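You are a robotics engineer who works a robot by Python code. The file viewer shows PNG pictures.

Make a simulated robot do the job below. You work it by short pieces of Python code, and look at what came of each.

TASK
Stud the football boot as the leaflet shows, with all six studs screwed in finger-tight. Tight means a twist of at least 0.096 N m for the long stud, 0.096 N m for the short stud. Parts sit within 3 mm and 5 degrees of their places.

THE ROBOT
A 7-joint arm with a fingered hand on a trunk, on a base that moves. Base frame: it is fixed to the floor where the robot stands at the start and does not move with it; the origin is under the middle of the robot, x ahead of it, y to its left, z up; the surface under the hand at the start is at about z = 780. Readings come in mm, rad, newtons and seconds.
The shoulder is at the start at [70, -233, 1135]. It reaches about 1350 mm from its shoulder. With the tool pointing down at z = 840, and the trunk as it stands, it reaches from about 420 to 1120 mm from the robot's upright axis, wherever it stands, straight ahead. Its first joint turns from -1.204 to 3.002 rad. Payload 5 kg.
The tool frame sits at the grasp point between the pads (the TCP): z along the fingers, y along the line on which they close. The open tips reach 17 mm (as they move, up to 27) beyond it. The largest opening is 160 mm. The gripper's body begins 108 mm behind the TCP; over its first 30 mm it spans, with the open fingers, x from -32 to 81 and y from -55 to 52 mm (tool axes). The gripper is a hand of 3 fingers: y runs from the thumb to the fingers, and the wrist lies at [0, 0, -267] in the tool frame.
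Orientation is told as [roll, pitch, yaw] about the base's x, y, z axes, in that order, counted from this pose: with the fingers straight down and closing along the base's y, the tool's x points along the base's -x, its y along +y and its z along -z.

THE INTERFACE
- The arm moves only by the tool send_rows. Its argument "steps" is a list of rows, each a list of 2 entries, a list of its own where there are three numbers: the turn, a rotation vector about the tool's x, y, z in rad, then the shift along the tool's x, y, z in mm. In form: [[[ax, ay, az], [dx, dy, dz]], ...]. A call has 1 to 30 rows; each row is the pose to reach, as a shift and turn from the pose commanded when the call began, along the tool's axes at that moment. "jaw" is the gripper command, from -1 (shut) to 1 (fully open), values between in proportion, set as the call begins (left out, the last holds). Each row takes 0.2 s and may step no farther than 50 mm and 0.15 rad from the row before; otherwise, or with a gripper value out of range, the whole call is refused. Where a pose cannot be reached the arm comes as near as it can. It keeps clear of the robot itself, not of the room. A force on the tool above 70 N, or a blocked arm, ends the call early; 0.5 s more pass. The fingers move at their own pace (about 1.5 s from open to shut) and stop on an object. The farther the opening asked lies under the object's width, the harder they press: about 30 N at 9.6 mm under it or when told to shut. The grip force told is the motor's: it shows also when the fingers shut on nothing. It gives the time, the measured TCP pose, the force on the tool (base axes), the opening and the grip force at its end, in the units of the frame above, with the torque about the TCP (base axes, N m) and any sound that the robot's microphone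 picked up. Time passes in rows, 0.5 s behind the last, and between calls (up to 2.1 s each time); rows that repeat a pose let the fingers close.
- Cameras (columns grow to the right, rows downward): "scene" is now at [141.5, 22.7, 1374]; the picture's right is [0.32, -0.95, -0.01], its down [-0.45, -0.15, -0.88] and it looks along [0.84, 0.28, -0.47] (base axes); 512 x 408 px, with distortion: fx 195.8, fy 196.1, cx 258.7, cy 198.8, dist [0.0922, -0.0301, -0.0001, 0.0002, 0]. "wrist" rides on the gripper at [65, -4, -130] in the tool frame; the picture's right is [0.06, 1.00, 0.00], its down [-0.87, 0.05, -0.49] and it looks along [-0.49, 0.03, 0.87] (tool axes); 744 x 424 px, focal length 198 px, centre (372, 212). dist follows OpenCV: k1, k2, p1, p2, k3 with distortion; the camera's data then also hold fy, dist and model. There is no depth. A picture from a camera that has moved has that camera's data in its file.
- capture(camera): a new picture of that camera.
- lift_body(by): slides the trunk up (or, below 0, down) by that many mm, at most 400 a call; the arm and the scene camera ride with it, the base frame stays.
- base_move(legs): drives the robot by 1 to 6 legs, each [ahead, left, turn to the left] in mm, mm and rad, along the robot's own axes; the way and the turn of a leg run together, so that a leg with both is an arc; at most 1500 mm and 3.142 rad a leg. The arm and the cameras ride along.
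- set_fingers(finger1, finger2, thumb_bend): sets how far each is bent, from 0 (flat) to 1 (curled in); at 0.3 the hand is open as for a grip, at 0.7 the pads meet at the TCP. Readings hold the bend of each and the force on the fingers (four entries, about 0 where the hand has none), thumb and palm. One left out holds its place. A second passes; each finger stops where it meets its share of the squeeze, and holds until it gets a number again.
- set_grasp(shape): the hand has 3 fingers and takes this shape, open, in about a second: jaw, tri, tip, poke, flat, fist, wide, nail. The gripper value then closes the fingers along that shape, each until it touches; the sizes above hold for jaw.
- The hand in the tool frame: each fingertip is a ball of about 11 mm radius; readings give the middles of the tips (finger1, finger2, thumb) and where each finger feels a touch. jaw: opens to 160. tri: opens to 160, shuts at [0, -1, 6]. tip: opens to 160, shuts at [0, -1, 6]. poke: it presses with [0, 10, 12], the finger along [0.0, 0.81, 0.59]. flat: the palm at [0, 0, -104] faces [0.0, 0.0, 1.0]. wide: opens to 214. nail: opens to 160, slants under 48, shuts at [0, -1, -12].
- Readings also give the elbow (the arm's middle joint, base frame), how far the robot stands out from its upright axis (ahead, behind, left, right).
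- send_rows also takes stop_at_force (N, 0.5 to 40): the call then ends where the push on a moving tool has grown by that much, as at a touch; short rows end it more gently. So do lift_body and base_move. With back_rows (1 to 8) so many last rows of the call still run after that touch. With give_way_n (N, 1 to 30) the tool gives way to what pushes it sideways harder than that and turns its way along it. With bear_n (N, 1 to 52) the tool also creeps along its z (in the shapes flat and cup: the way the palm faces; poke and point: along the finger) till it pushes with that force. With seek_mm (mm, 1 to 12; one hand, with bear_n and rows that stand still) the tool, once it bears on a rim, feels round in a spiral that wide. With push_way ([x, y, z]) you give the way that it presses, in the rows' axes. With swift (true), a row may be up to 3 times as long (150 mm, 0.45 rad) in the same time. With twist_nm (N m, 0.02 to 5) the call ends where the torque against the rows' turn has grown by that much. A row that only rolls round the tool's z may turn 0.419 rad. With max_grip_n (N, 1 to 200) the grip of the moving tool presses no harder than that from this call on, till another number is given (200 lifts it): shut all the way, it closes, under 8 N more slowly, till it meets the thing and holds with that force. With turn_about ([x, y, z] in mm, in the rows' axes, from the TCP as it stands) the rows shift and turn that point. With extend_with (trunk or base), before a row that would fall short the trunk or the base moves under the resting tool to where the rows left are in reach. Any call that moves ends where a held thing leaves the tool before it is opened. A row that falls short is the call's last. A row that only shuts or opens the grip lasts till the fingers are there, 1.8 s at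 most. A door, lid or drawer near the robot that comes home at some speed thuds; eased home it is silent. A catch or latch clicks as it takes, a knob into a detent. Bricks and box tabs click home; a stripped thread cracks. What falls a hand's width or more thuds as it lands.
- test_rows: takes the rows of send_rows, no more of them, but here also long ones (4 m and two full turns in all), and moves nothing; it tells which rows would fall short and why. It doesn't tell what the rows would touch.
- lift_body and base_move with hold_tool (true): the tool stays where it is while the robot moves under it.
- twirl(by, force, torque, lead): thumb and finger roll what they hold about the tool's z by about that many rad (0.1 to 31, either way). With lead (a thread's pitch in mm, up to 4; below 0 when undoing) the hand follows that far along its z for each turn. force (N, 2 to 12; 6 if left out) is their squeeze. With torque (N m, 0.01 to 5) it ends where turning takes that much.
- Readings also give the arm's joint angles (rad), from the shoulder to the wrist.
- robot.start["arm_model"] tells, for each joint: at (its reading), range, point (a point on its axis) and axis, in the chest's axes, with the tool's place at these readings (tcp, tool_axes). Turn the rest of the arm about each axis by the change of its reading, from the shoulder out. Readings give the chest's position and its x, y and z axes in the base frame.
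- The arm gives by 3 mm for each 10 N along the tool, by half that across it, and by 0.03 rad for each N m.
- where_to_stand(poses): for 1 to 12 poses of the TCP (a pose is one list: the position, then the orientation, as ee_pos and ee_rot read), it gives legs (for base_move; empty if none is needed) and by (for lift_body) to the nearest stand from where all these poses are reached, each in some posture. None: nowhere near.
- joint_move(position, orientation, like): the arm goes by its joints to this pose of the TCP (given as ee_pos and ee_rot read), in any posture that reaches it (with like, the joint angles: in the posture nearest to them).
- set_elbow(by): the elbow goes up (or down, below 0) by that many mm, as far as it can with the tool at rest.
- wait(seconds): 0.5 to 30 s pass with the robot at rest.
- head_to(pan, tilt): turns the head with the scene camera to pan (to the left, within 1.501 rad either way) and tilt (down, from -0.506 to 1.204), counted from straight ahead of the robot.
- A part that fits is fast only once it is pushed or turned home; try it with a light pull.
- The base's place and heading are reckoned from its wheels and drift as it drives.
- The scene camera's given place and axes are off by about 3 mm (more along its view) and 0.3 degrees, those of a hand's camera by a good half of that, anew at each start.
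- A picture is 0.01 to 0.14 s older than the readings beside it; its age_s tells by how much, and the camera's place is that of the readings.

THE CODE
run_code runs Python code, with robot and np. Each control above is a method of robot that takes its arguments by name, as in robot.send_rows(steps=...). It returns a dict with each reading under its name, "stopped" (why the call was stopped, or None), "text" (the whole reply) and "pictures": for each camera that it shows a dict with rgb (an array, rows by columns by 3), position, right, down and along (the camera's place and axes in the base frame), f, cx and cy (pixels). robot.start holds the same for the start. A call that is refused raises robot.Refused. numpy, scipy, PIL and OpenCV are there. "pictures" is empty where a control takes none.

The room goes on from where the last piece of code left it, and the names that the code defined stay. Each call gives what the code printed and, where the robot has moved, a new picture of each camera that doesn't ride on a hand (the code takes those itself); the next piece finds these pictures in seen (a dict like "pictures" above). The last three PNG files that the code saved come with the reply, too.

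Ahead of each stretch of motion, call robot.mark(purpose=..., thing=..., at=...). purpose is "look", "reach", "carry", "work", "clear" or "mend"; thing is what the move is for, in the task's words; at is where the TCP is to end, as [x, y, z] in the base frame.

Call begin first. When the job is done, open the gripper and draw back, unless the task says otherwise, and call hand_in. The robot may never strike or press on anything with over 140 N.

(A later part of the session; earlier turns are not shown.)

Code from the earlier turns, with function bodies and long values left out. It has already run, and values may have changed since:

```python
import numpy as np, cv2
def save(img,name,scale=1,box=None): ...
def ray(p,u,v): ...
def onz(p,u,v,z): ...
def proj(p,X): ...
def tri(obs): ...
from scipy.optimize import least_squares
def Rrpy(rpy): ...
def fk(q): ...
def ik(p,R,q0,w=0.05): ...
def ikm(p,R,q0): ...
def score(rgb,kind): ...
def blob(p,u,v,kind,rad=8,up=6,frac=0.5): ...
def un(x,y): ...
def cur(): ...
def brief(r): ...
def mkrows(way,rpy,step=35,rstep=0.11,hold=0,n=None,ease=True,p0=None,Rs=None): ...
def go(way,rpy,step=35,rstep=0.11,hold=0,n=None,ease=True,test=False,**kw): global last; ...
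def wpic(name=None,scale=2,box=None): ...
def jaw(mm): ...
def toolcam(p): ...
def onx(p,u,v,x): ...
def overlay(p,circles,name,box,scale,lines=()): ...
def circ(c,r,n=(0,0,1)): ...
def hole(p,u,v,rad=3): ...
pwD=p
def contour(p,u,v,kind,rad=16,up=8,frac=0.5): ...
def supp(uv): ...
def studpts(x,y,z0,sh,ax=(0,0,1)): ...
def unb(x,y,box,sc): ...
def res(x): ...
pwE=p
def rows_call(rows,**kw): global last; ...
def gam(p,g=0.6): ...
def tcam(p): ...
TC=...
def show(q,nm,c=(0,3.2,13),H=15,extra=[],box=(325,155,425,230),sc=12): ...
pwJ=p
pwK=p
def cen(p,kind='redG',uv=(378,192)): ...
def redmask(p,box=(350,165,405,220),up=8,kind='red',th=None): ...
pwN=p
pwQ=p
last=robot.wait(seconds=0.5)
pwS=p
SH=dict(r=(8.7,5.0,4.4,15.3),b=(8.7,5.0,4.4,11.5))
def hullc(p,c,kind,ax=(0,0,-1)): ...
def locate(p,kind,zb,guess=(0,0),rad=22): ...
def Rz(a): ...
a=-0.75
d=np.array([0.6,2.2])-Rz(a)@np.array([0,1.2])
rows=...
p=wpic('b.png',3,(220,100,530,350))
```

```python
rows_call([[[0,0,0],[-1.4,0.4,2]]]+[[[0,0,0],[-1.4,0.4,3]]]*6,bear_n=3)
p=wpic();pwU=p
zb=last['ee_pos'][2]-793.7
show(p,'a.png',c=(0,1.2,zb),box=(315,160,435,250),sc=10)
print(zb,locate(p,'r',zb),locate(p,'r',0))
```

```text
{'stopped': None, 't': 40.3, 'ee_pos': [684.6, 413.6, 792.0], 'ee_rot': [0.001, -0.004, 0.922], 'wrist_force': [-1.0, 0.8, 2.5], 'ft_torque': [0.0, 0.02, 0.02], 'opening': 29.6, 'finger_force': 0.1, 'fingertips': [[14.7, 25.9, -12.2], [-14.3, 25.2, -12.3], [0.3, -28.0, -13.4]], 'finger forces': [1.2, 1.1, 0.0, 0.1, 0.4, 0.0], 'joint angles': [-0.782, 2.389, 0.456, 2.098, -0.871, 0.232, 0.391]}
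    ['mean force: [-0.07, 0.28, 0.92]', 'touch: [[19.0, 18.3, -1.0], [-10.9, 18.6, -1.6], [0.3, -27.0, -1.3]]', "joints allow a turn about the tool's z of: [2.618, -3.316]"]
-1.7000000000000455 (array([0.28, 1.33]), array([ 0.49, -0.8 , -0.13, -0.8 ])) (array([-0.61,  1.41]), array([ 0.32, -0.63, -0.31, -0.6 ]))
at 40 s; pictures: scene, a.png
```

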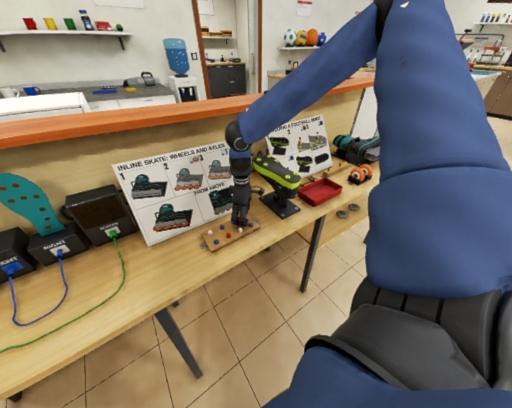

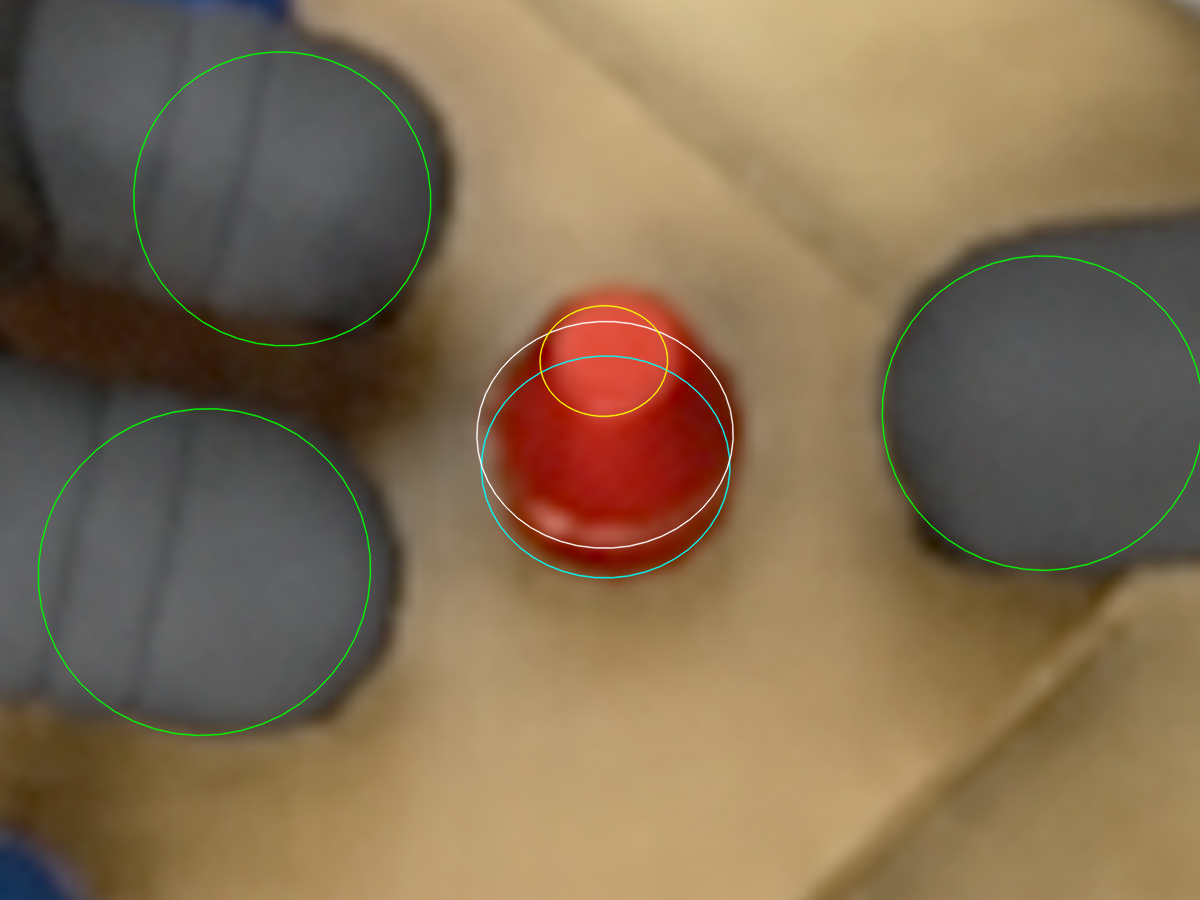

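```python
rows_call([[[0,0,0],[0,0,0]]]*9,jaw=-1,max_grip_n=5,bear_n=3)
p=wpic();pwV=p
show(p,'a.png',c=(0,1.2,-1.3),box=(315,160,435,250),sc=10)
```

```text
{'stopped': None, 't': 42.4, 'ee_pos': [685.7, 413.9, 792.0], 'ee_rot': [0.001, -0.004, 0.922], 'wrist_force': [1.9, -1.3, 3.8], 'ft_torque': [0.0, 0.02, 0.05], 'opening': 10.6, 'finger_force': 2.6, 'fingertips': [[15.0, 19.8, -13.1], [-14.5, 8.8, -13.7], [0.3, -16.1, -13.6]], 'finger forces': [1.6, 1.2, 0.0, 0.1, 3.3, 0.0], 'joint angles': [-0.784, 2.391, 0.456, 2.098, -0.871, 0.23, 0.393]}
    ['mean force: [0.66, -0.19, 2.58]', 'touch: [[15.0, 19.8, -1.5], [-9.1, 7.3, -7.9], [0.7, -10.1, -8.8]]', "joints allow a turn about the tool's z of: [2.618, -3.316]"]
at 42 s; pictures: scene, a.png
```

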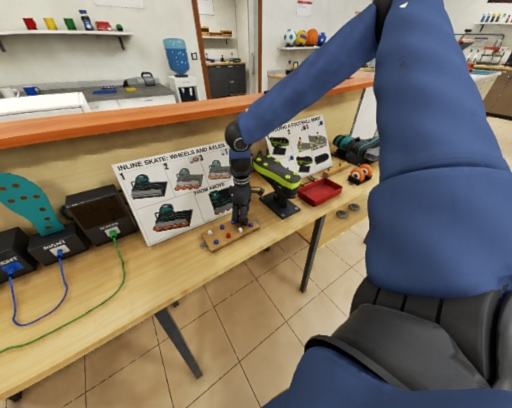

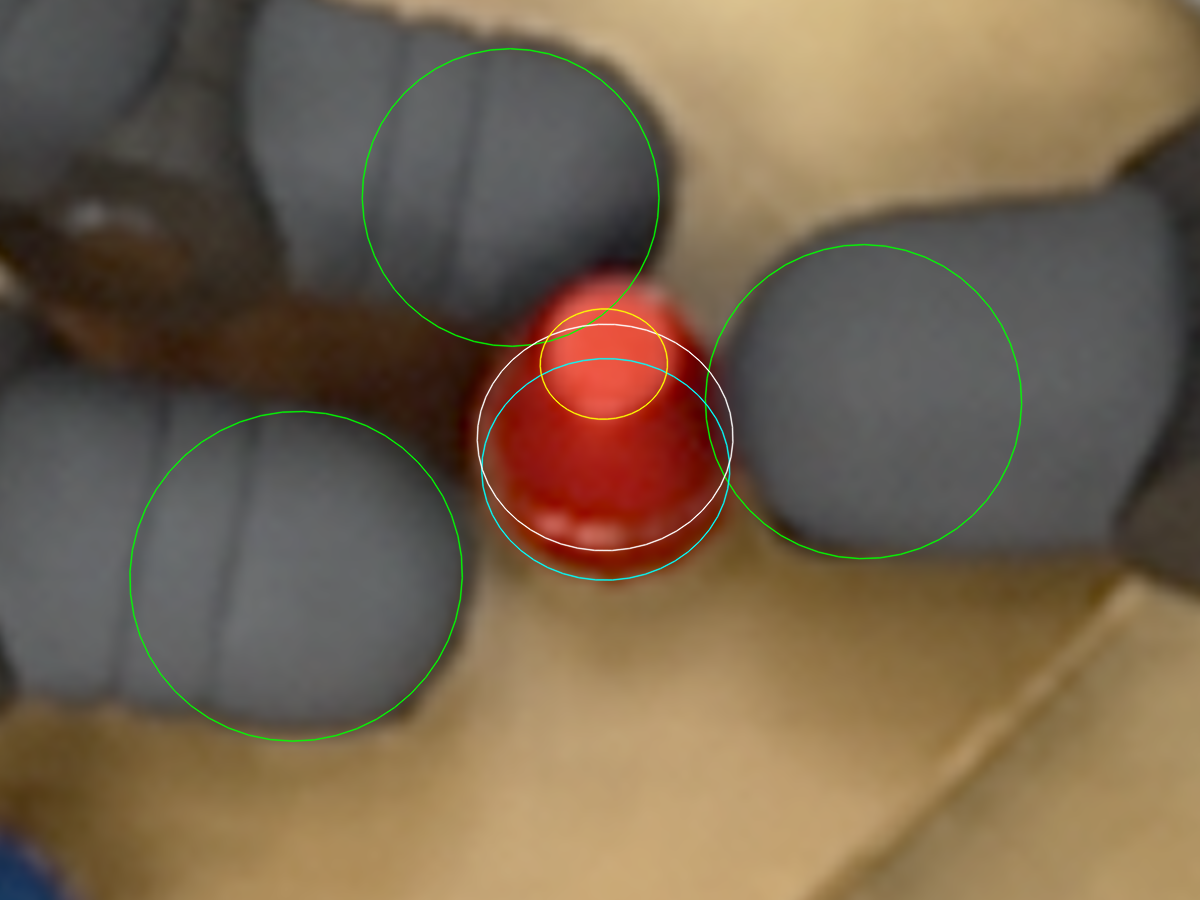

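```python
rows_call([[[0,0,0],[0,0,-1.2]]]*6,jaw=-1,max_grip_n=6)
p=wpic();pwW=p
show(p,'a.png',c=(0,1.2,-1.0),box=(315,160,435,250),sc=10)
```

```text
{'stopped': None, 't': 43.6, 'ee_pos': [686.0, 413.7, 792.4], 'ee_rot': [0.001, -0.004, 0.922], 'wrist_force': [3.3, -0.7, 2.8], 'ft_torque': [-0.01, 0.01, 0.01], 'opening': 7.2, 'finger_force': 6.4, 'fingertips': [[14.1, 18.8, -12.9], [-15.2, 7.8, -12.0], [-0.1, -15.0, -14.0]], 'finger forces': [0.0, 2.0, 0.0, 0.0, 4.8, 0.0], 'joint angles': [-0.782, 2.389, 0.456, 2.098, -0.871, 0.232, 0.391]}
    ['mean force: [2.26, -0.4, 1.65]', 'touch: [-, [-6.8, 4.3, -10.2], [1.4, -6.0, -10.4]]', "joints allow a turn about the tool's z of: [2.618, -3.316]"]
at 44 s; pictures: scene, a.png
```

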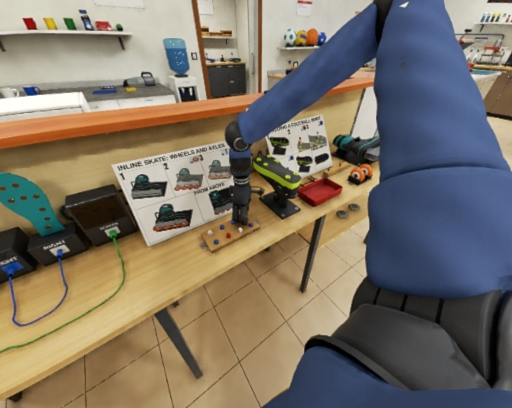

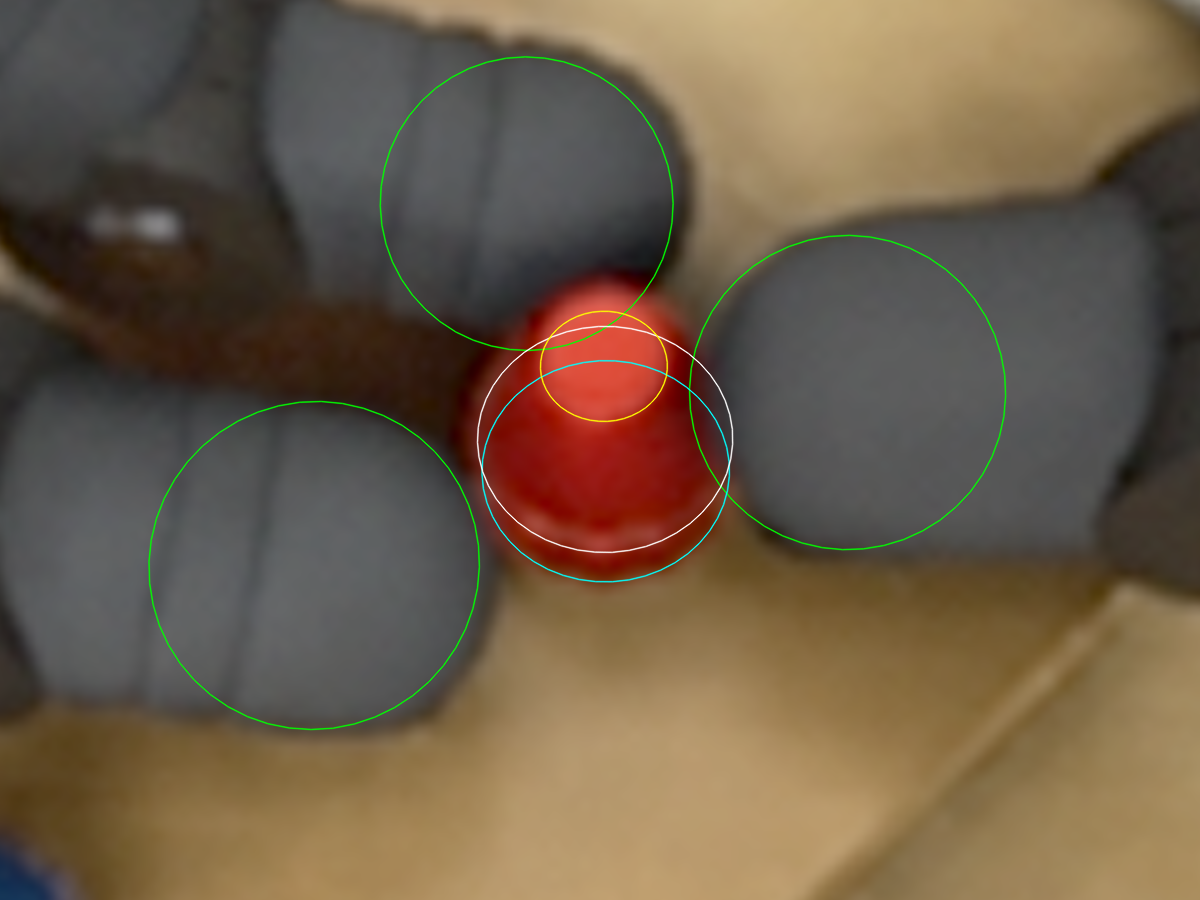

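```python
robot.mark(purpose="mend",thing="long stud (red): close all three nails on it",at=[685,413,792.5])
rows_call([[[0,0,0],[0,0,0]]]*3,jaw=jaw(26))
p=wpic();print(locate(p,'r',-1.0))
show(p,'b.png',c=(0,1.2,-1.0),box=(315,160,435,250),sc=10)
if last['fingertips'][1][1]>20 and abs(last['fingertips'][0][1]-last['fingertips'][1][1])<3 and max(last['finger forces'])<0.6:
    rows_call([[[0,0,0],[0,0,0]]]*9,jaw=-1,max_grip_n=6)
    p=wpic();pwX=p
    show(p,'a.png',c=(0,1.2,-1.0),box=(315,160,435,250),sc=10)
```

```text
{'stopped': None, 't': 45.3, 'ee_pos': [684.8, 414.4, 792.7], 'ee_rot': [0.001, -0.004, 0.922], 'wrist_force': [0.9, -0.6, 3.1], 'ft_torque': [-0.03, 0.0, -0.01], 'opening': 27.5, 'finger_force': 0.1, 'fingertips': [[15.0, 21.9, -12.6], [-15.1, 23.5, -11.7], [0.1, -26.7, -12.7]], 'finger forces': [1.6, 0.2, 0.0, 0.1, 1.7, 0.0], 'joint angles': [-0.782, 2.389, 0.456, 2.1, -0.871, 0.232, 0.393]}
    ['mean force: [0.5, 0.11, 2.37]', 'touch: [[16.8, 18.7, -1.4], -, [0.2, -25.9, -0.8]]', "joints allow a turn about the tool's z of: [2.618, -3.316]"]
(array([-0.04,  0.95]), array([ 0.63, -0.65, -0.36, -0.62]))
at 45 s; pictures: scene, b.png
```

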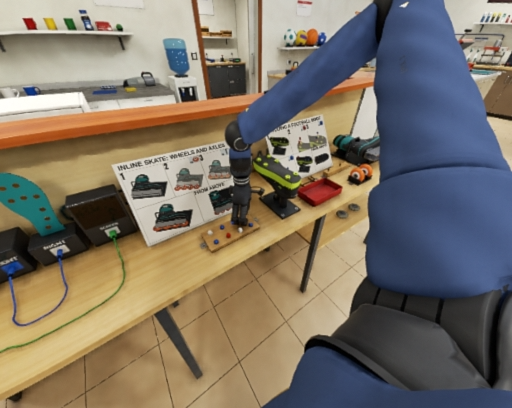

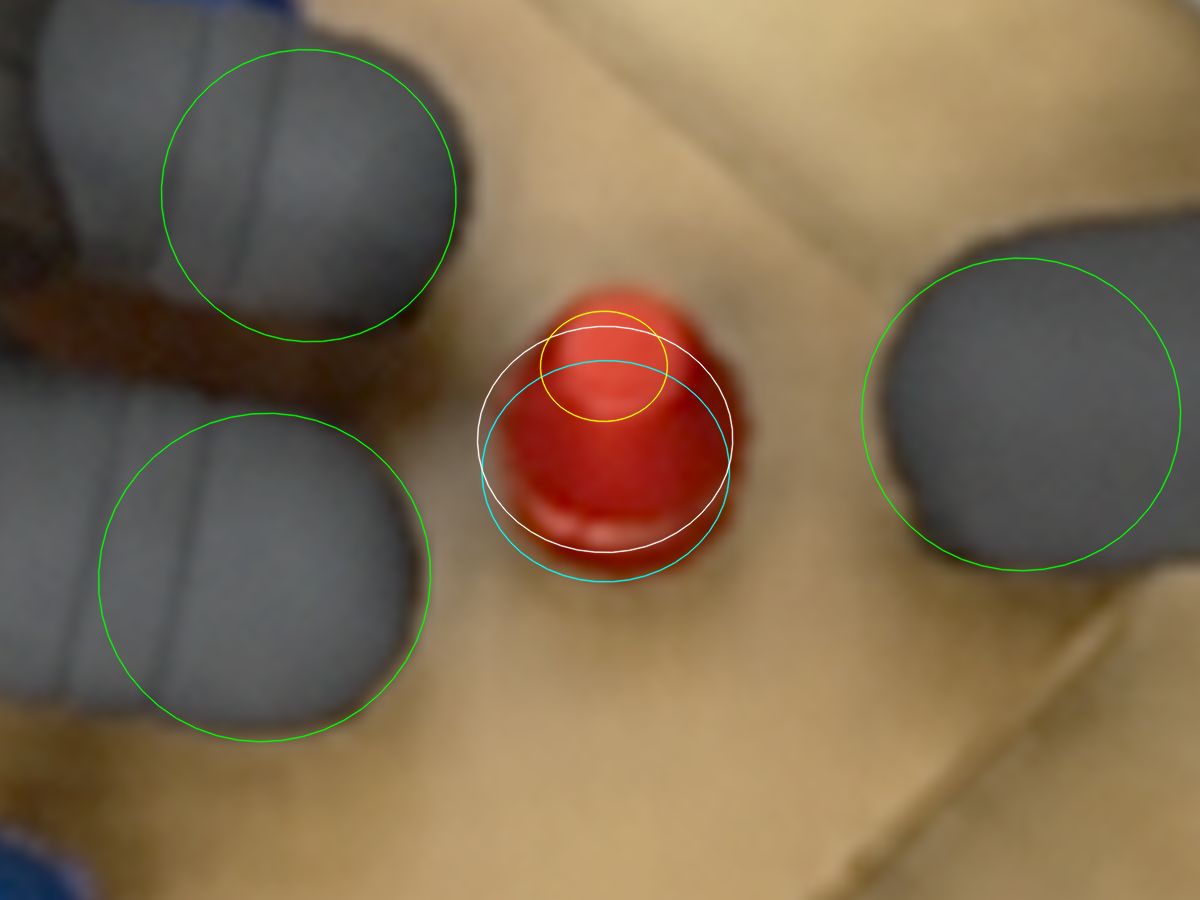

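```python
rows_call([[[0,0,0],[0,-0.2,-1.1]]]*3)
if max(last['finger forces'])<0.6:
    rows_call([[[0,0,0],[0,0,0]]]*9,jaw=-1,max_grip_n=6)
p=wpic();pwX=p
show(p,'a.png',c=(0,1.2,-0.5),box=(315,160,435,250),sc=10)
```

```text
{'stopped': None, 't': 46.0, 'ee_pos': [684.5, 412.8, 793.0], 'ee_rot': [0.001, -0.004, 0.922], 'wrist_force': [-0.5, -0.4, 0.3], 'ft_torque': [0.0, 0.04, -0.01], 'opening': 26.0, 'finger_force': 0.0, 'fingertips': [[15.2, 24.1, -11.7], [-15.1, 23.5, -11.7], [-0.5, -25.6, -13.6]], 'finger forces': [0.0, 0.1, 0.0, 0.0, 0.0, 0.1], 'joint angles': [-0.78, 2.389, 0.456, 2.1, -0.873, 0.232, 0.391]}
    ['mean force: [0.4, 0.13, 0.35]', "joints allow a turn about the tool's z of: [2.618, -3.316]"]
{'stopped': None, 't': 48.8, 'ee_pos': [685.8, 413.5, 794.5], 'ee_rot': [0.001, -0.004, 0.922], 'wrist_force': [-0.9, -0.1, 1.3], 'ft_torque': [-0.03, -0.01, 0.01], 'opening': 3.9, 'finger_force': 5.5, 'fingertips': [[14.6, 12.5, -10.9], [-14.5, 10.2, -12.0], [0.5, -16.3, -13.6]], 'finger forces': [3.4, 1.6, 0.0, 0.0, 4.4, 0.1], 'joint angles': [-0.78, 2.391, 0.456, 2.098, -0.871, 0.234, 0.391]}
    ['mean force: [0.1, -0.07, 0.55]', 'touch: [[9.2, 5.8, -4.9], [-7.5, 6.6, -8.7], [-0.5, -5.8, -9.2]]', "joints allow a turn about the tool's z of: [2.618, -3.316]"]
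at 49 s; pictures: scene, a.png
```

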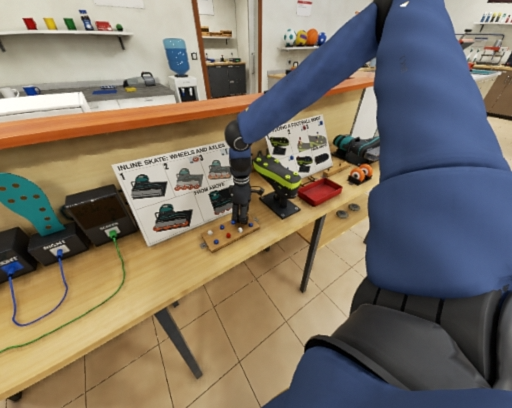

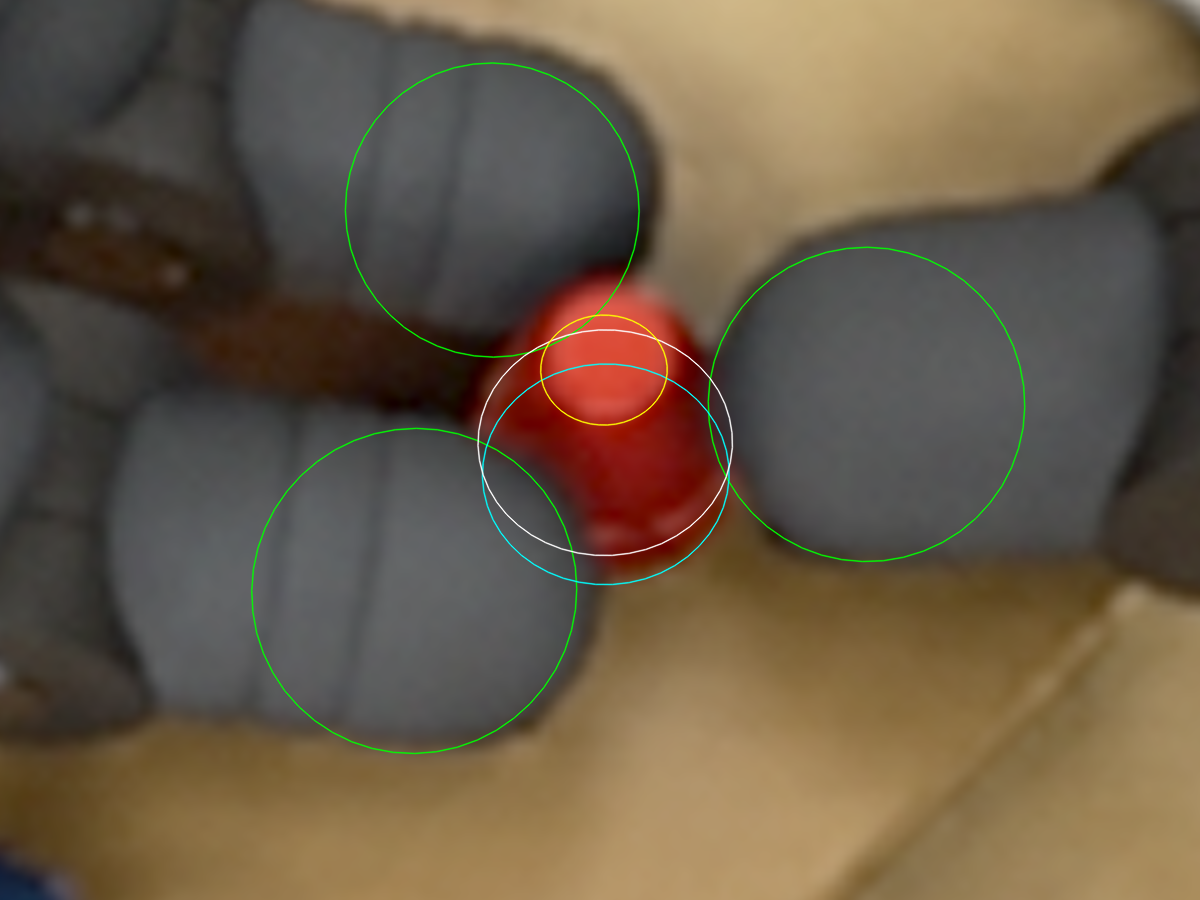

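```python
robot.mark(purpose="carry",thing="long stud (red) out of the rack",at=[685,413,799])
rows_call([[[0,0,0],[0,0,-2]],[[0,0,0],[0,0,-5]],[[0,0,0],[0,0,-5]],[[0,0,0],[0,0,-5]]])
p=wpic();pwY=p
show(p,'a.png',c=(0,1.2,-0.5),box=(315,160,435,250),sc=10)
```

```text
{'stopped': None, 't': 49.8, 'ee_pos': [684.5, 413.4, 797.2], 'ee_rot': [0.001, -0.004, 0.922], 'wrist_force': [-0.2, -0.9, 1.3], 'ft_torque': [0.01, -0.06, -0.05], 'opening': 2.1, 'finger_force': 5.9, 'fingertips': [[14.3, 10.3, -12.4], [-15.3, 8.8, -12.3], [-0.3, -14.3, -13.1]], 'finger forces': [3.6, 1.5, 0.0, 0.1, 3.7, 0.0], 'joint angles': [-0.771, 2.389, 0.456, 2.1, -0.876, 0.239, 0.393]}
    ['mean force: [-0.1, -0.94, -0.1]', 'touch: [[8.0, 6.0, -6.6], [-7.2, 5.7, -8.7], [0.3, -4.8, -5.9]]', "joints allow a turn about the tool's z of: [2.618, -3.316]"]
at 50 s; pictures: scene, a.png
```

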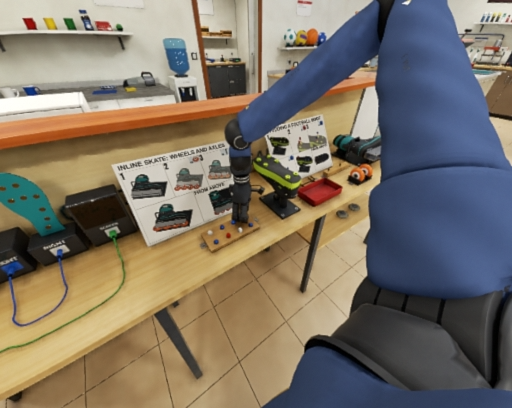

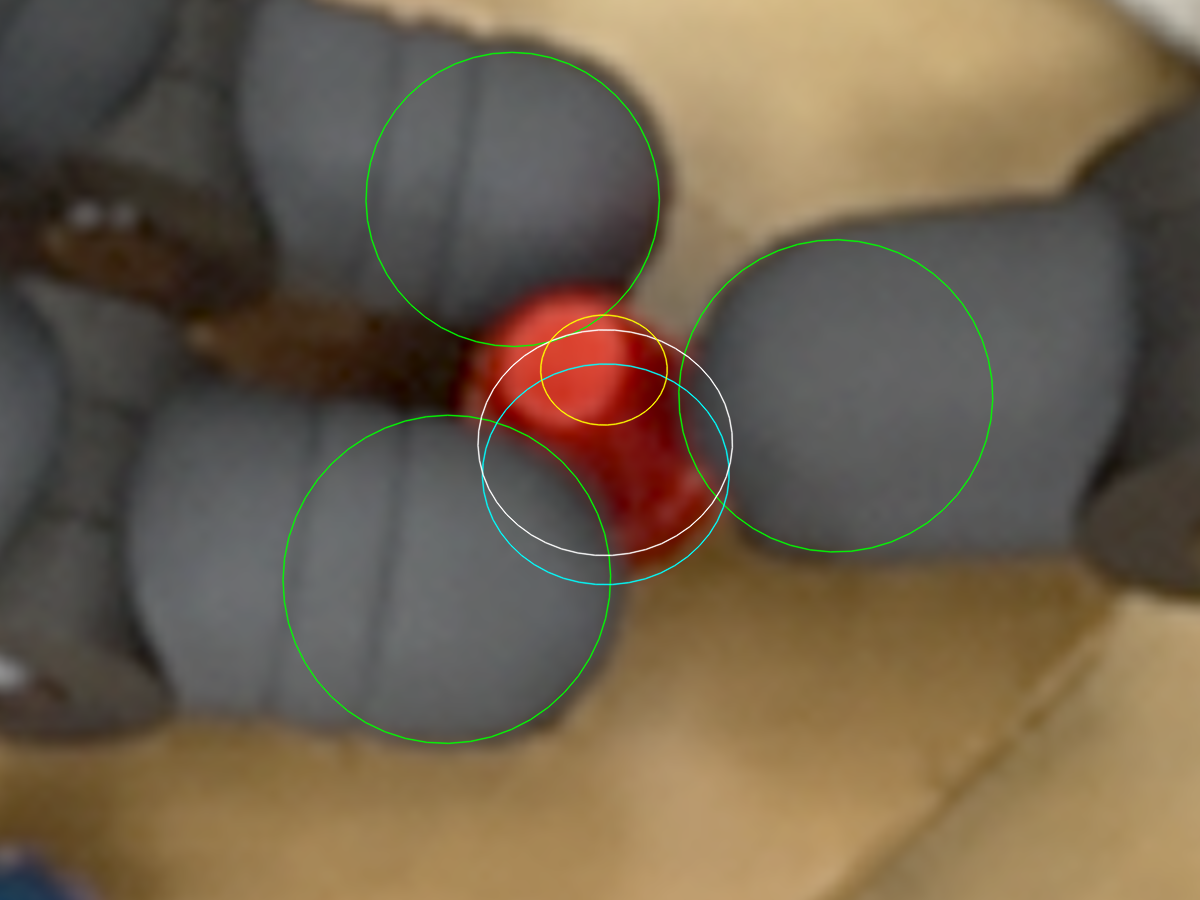

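```python
last=robot.wait(seconds=2);brief(last)
p=wpic();pwZ=p
show(p,'a.png',c=(0,1.2,-0.5),box=(315,160,435,250),sc=10)
```

```text
{'stopped': None, 't': 51.8, 'ee_pos': [684.5, 413.4, 797.3], 'ee_rot': [0.001, -0.004, 0.922], 'wrist_force': [0.6, 0.1, 0.9], 'ft_torque': [-0.03, -0.06, -0.01], 'opening': 1.5, 'finger_force': 6.3, 'fingertips': [[14.9, 9.9, -11.9], [-15.4, 8.9, -13.0], [-0.3, -14.3, -13.1]], 'finger forces': [3.6, 1.4, 0.0, 0.0, 4.2, 0.1], 'joint angles': [-0.771, 2.389, 0.456, 2.1, -0.876, 0.239, 0.393]}
    ['mean force: [0.46, -1.21, 0.34]', 'touch: [[7.3, 6.4, -7.1], [-7.0, 5.2, -10.1], [-0.6, -4.8, -3.7]]']
at 52 s; pictures: scene, a.png
```

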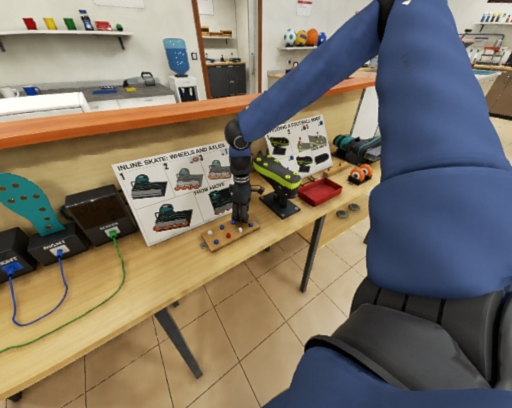

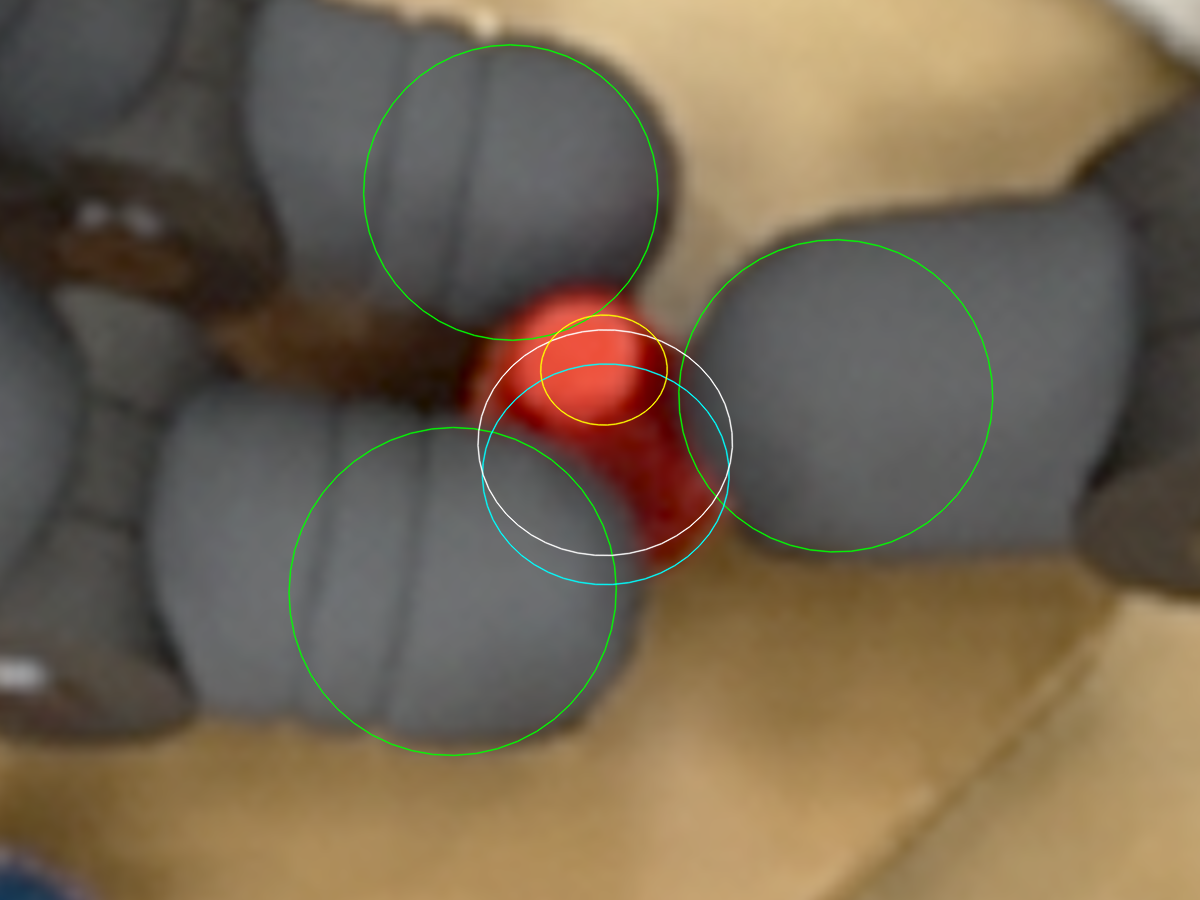

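```python
rows_call([[[0,0,0],[0.5,-1.5,0]]]*6)
p=wpic();pwZ2=p
show(p,'a.png',c=(0,1.2,-0.5),box=(315,160,435,250),sc=10)
```

```text
{'stopped': None, 't': 53.1, 'ee_pos': [686.1, 412.4, 797.6], 'ee_rot': [0.001, -0.004, 0.922], 'wrist_force': [0.3, -0.4, 0.3], 'ft_torque': [0.04, 0.01, 0.04], 'opening': 0.1, 'finger_force': 4.0, 'fingertips': [[14.9, 9.4, -12.3], [-14.9, 8.9, -12.3], [0.2, -13.2, -14.8]], 'finger forces': [2.0, 2.4, 0.0, 0.1, 2.2, 0.0], 'joint angles': [-0.771, 2.389, 0.454, 2.098, -0.876, 0.241, 0.389]}
    ['mean force: [-0.3, 0.15, -0.03]', 'touch: [[6.8, 6.4, -7.2], [-8.5, 5.3, -9.2], [-1.0, -4.0, -5.8]]', "joints allow a turn about the tool's z of: [2.618, -3.316]"]
at 53 s; pictures: scene, a.png
```

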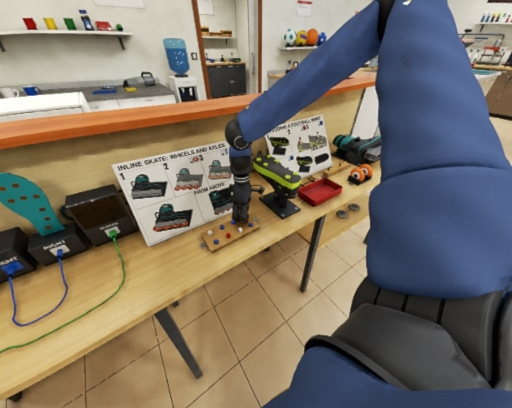

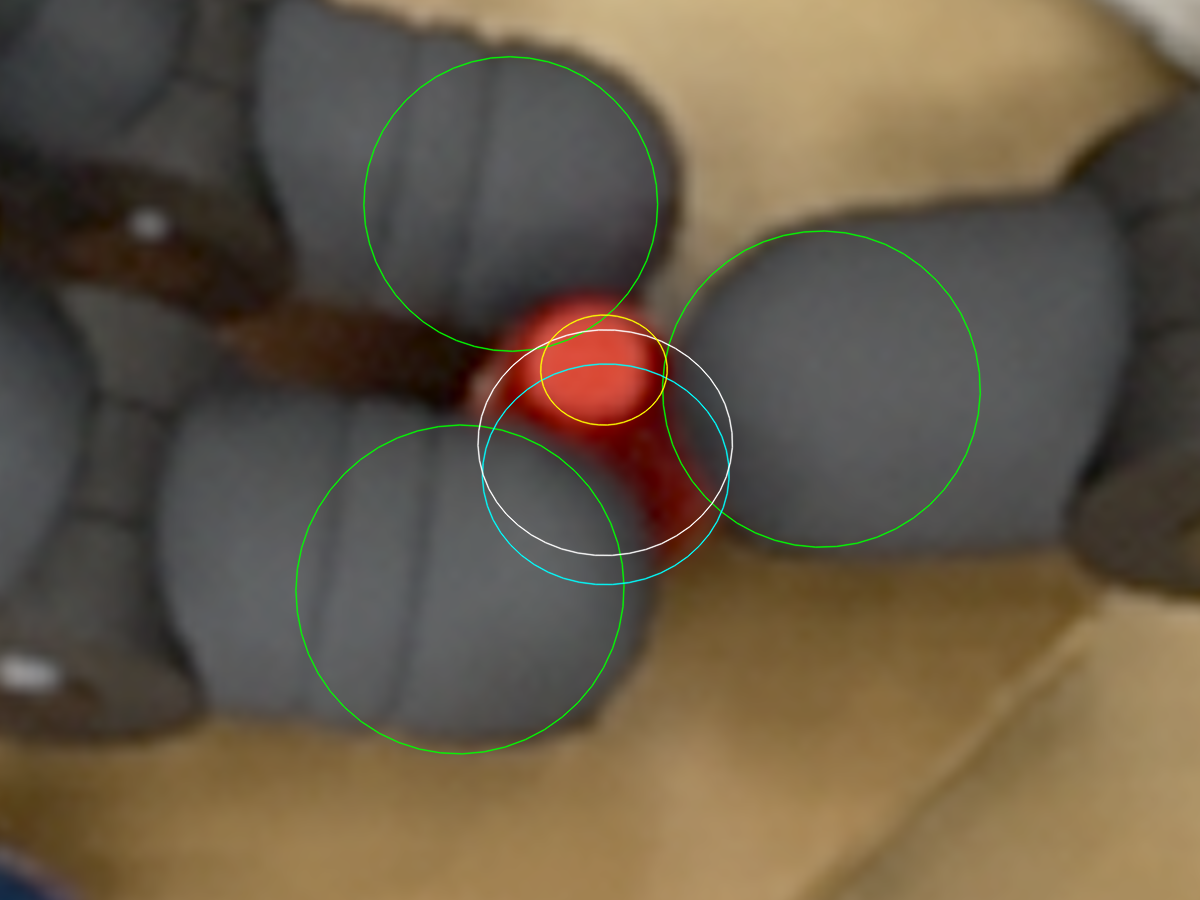

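```python
robot.mark(purpose="mend",thing="long stud (red): test a lighter grip over its hole",at=[685,413,799])
rows_call([[[0,0,0],[0,0,-1.5]]]*4,max_grip_n=2)
p1=wpic()
last=robot.wait(seconds=4);brief(last)
p2=wpic()
show(p1,'a.png',c=(0,1.2,-0.5),box=(335,175,415,235),sc=12)
show(p2,'b.png',c=(0,1.2,-0.5),box=(335,175,415,235),sc=12)
```

```text
{'stopped': None, 't': 54.2, 'ee_pos': [686.9, 412.9, 798.8], 'ee_rot': [0.001, -0.004, 0.922], 'wrist_force': [0.1, 0.9, -0.4], 'ft_torque': [-0.01, 0.02, 0.03], 'opening': 0.0, 'finger_force': 2.1, 'fingertips': [[14.9, 9.4, -12.3], [-14.9, 8.9, -12.3], [0.2, -13.1, -12.5]], 'finger forces': [2.0, 2.1, 0.0, 0.0, 1.6, 0.1], 'joint angles': [-0.768, 2.389, 0.454, 2.098, -0.878, 0.243, 0.389]}
    ['mean force: [-0.08, 0.25, -0.01]', 'touch: [[7.0, 6.0, -8.1], [-7.5, 4.7, -6.7], [-0.8, -4.2, -7.0]]', "joints allow a turn about the tool's z of: [2.618, -3.316]"]
{'stopped': None, 't': 58.2, 'ee_pos': [686.9, 412.9, 798.8], 'ee_rot': [0.001, -0.004, 0.922], 'wrist_force': [0.3, 0.7, -0.2], 'ft_torque': [0.0, -0.01, -0.01], 'opening': 0.0, 'finger_force': 2.5, 'fingertips': [[14.9, 9.4, -12.3], [-14.8, 8.2, -11.5], [0.2, -13.1, -12.5]], 'finger forces': [2.1, 2.1, 0.0, 0.1, 2.0, 0.0], 'joint angles': [-0.768, 2.389, 0.454, 2.098, -0.878, 0.243, 0.389]}
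    ['mean force: [0.08, 0.15, -0.17]', 'touch: [[7.1, 5.5, -7.4], [-7.7, 5.5, -6.8], [-1.2, -3.9, -6.6]]']
at 58 s; pictures: scene, a.png, b.png
```

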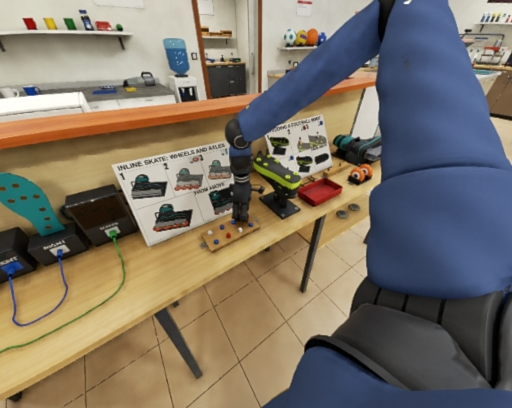

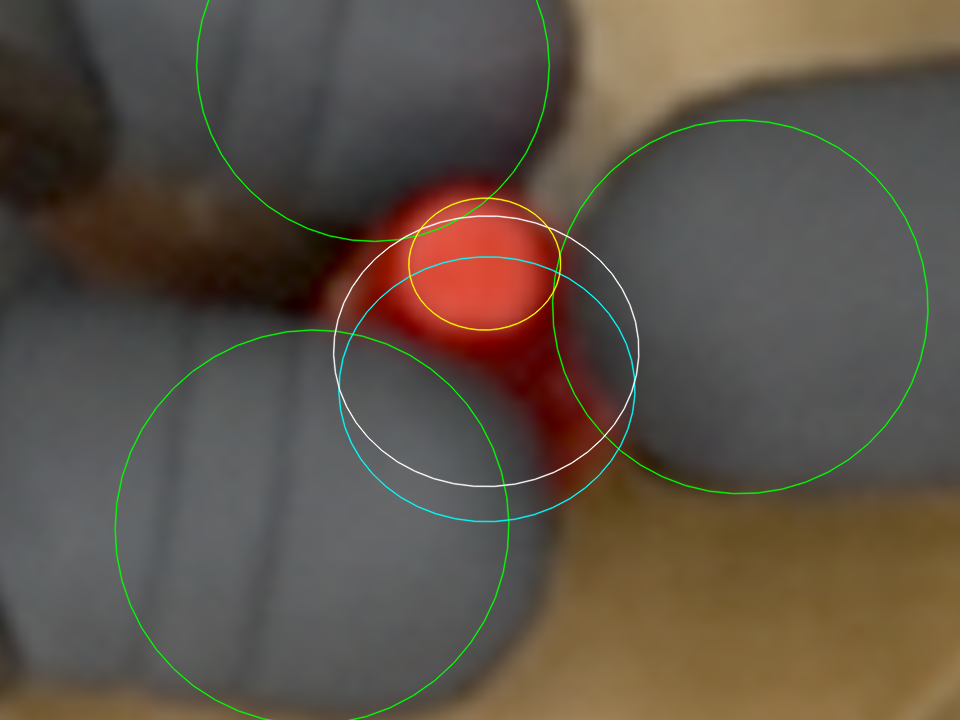

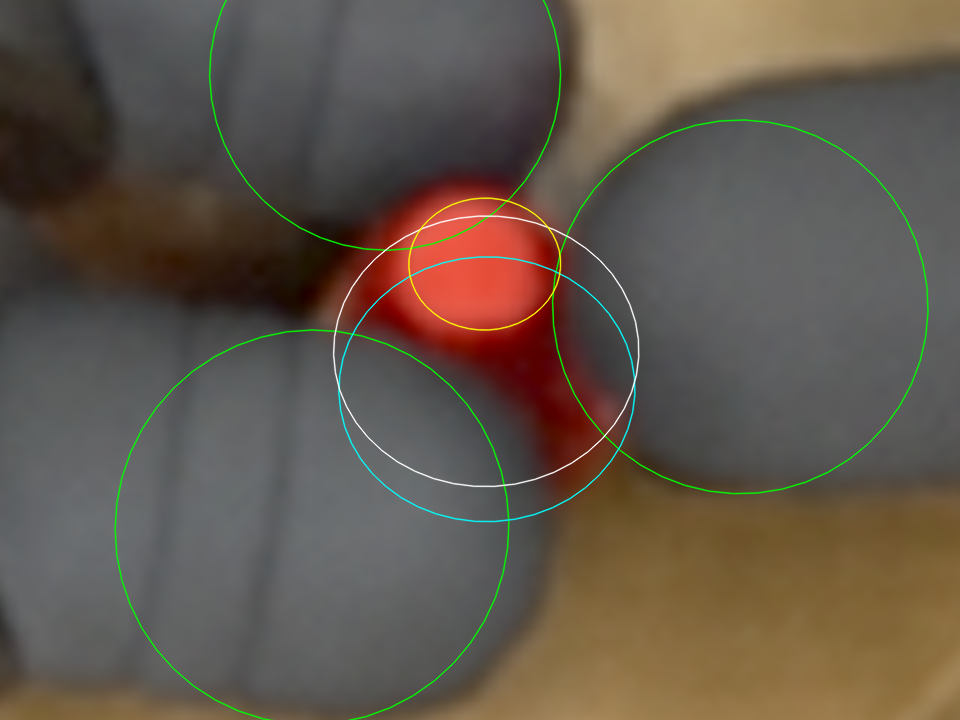

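```python
robot.mark(purpose="carry",thing="long stud (red) to the left heel socket",at=[647,235,990])
rows_call([[[0,0,0],[0,0,-z]] for z in (2,5,8,12,17,22)])
p=wpic('b.png',4,(270,150,480,320));pwA1=p
show(p,'a.png',c=(0,1.2,-0.5),box=(335,175,415,235),sc=12)
```

```text
{'stopped': None, 't': 59.8, 'ee_pos': [687.1, 412.8, 821.9], 'ee_rot': [0.001, -0.007, 0.922], 'wrist_force': [-0.4, -0.2, 0.4], 'ft_torque': [0.0, -0.06, -0.02], 'opening': 0.0, 'finger_force': 2.1, 'fingertips': [[14.9, 9.4, -12.3], [-14.8, 8.2, -11.5], [0.2, -13.1, -12.5]], 'finger forces': [2.1, 2.1, 0.1, 0.1, 1.9, 0.0], 'joint angles': [-0.73, 2.388, 0.456, 2.101, -0.895, 0.274, 0.387]}
    ['touch: [[7.4, 5.3, -7.9], [-7.4, 4.8, -6.4], [-1.0, -4.1, -5.8]]', "joints allow a turn about the tool's z of: [2.618, -3.316]"]
at 60 s; pictures: scene, b.png, a.png
```

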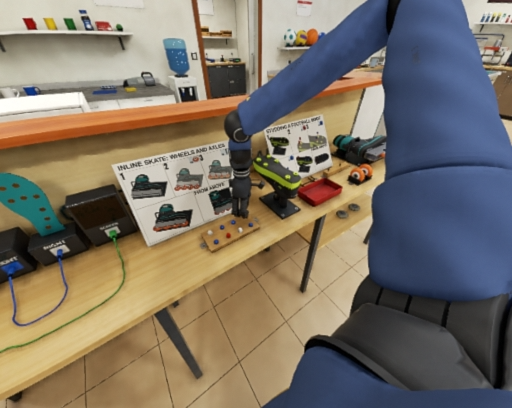

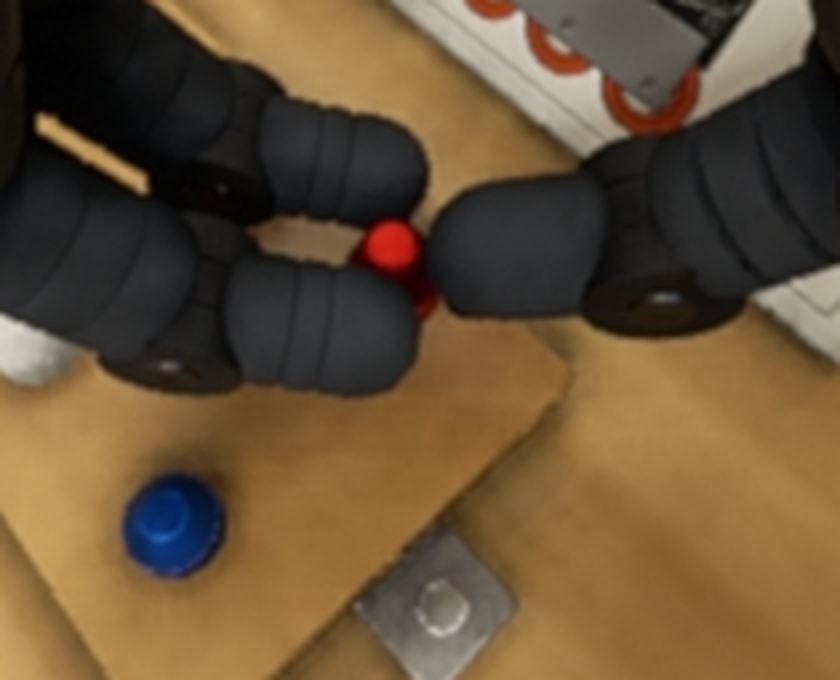

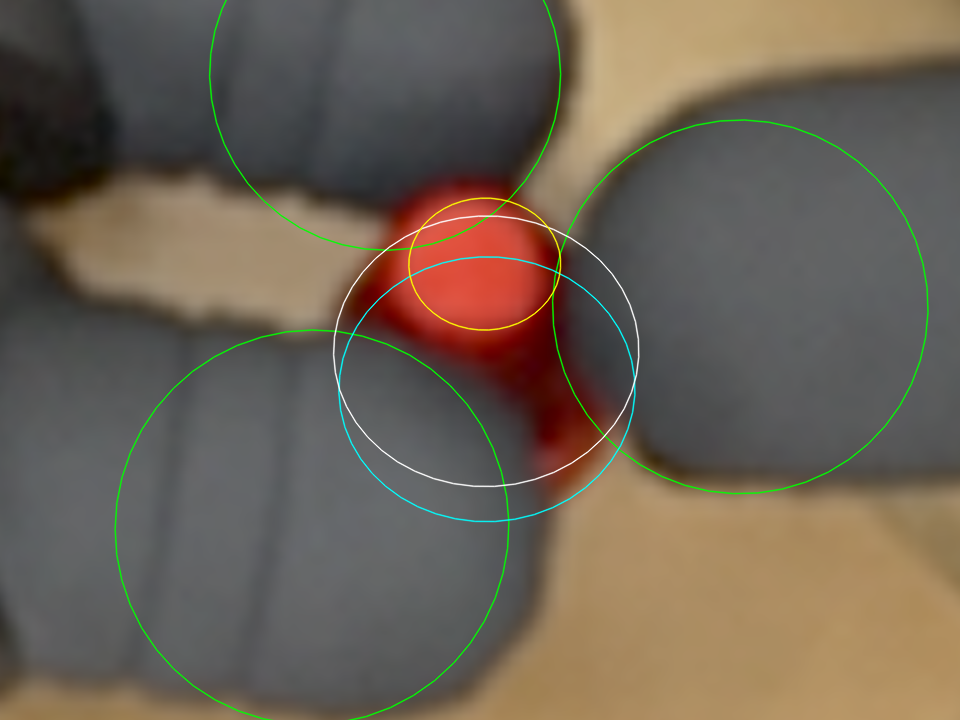

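```python
go([[684,402,900],[668,330,995],[652,259,1002]],[0,0,0.922],step=28,hold=1)
p=wpic('b.png',4,(240,120,510,380));pwA2=p
show(p,'a.png',c=(0,1.2,-0.5),box=(335,175,415,235),sc=12)
```

```text
{'stopped': None, 't': 63.0, 'ee_pos': [654.1, 258.2, 999.2], 'ee_rot': [-0.001, 0.001, 0.926], 'wrist_force': [-0.8, 0.5, -0.2], 'ft_torque': [-0.01, 0.01, -0.02], 'opening': 0.0, 'finger_force': 1.6, 'fingertips': [[14.9, 9.4, -12.3], [-14.8, 8.2, -11.5], [0.2, -13.1, -12.5]], 'finger forces': [1.7, 2.0, 0.1, 0.0, 1.7, 0.0], 'joint angles': [-0.253, 2.224, 0.274, 2.068, -1.213, 0.52, 0.044]}
    ['touch: [[7.3, 7.0, -8.5], [-7.4, 4.6, -7.1], [-0.9, -3.9, -6.3]]', "joints allow a turn about the tool's z of: [2.967, -3.142]"]
at 63 s; pictures: scene, b.png, a.png
```

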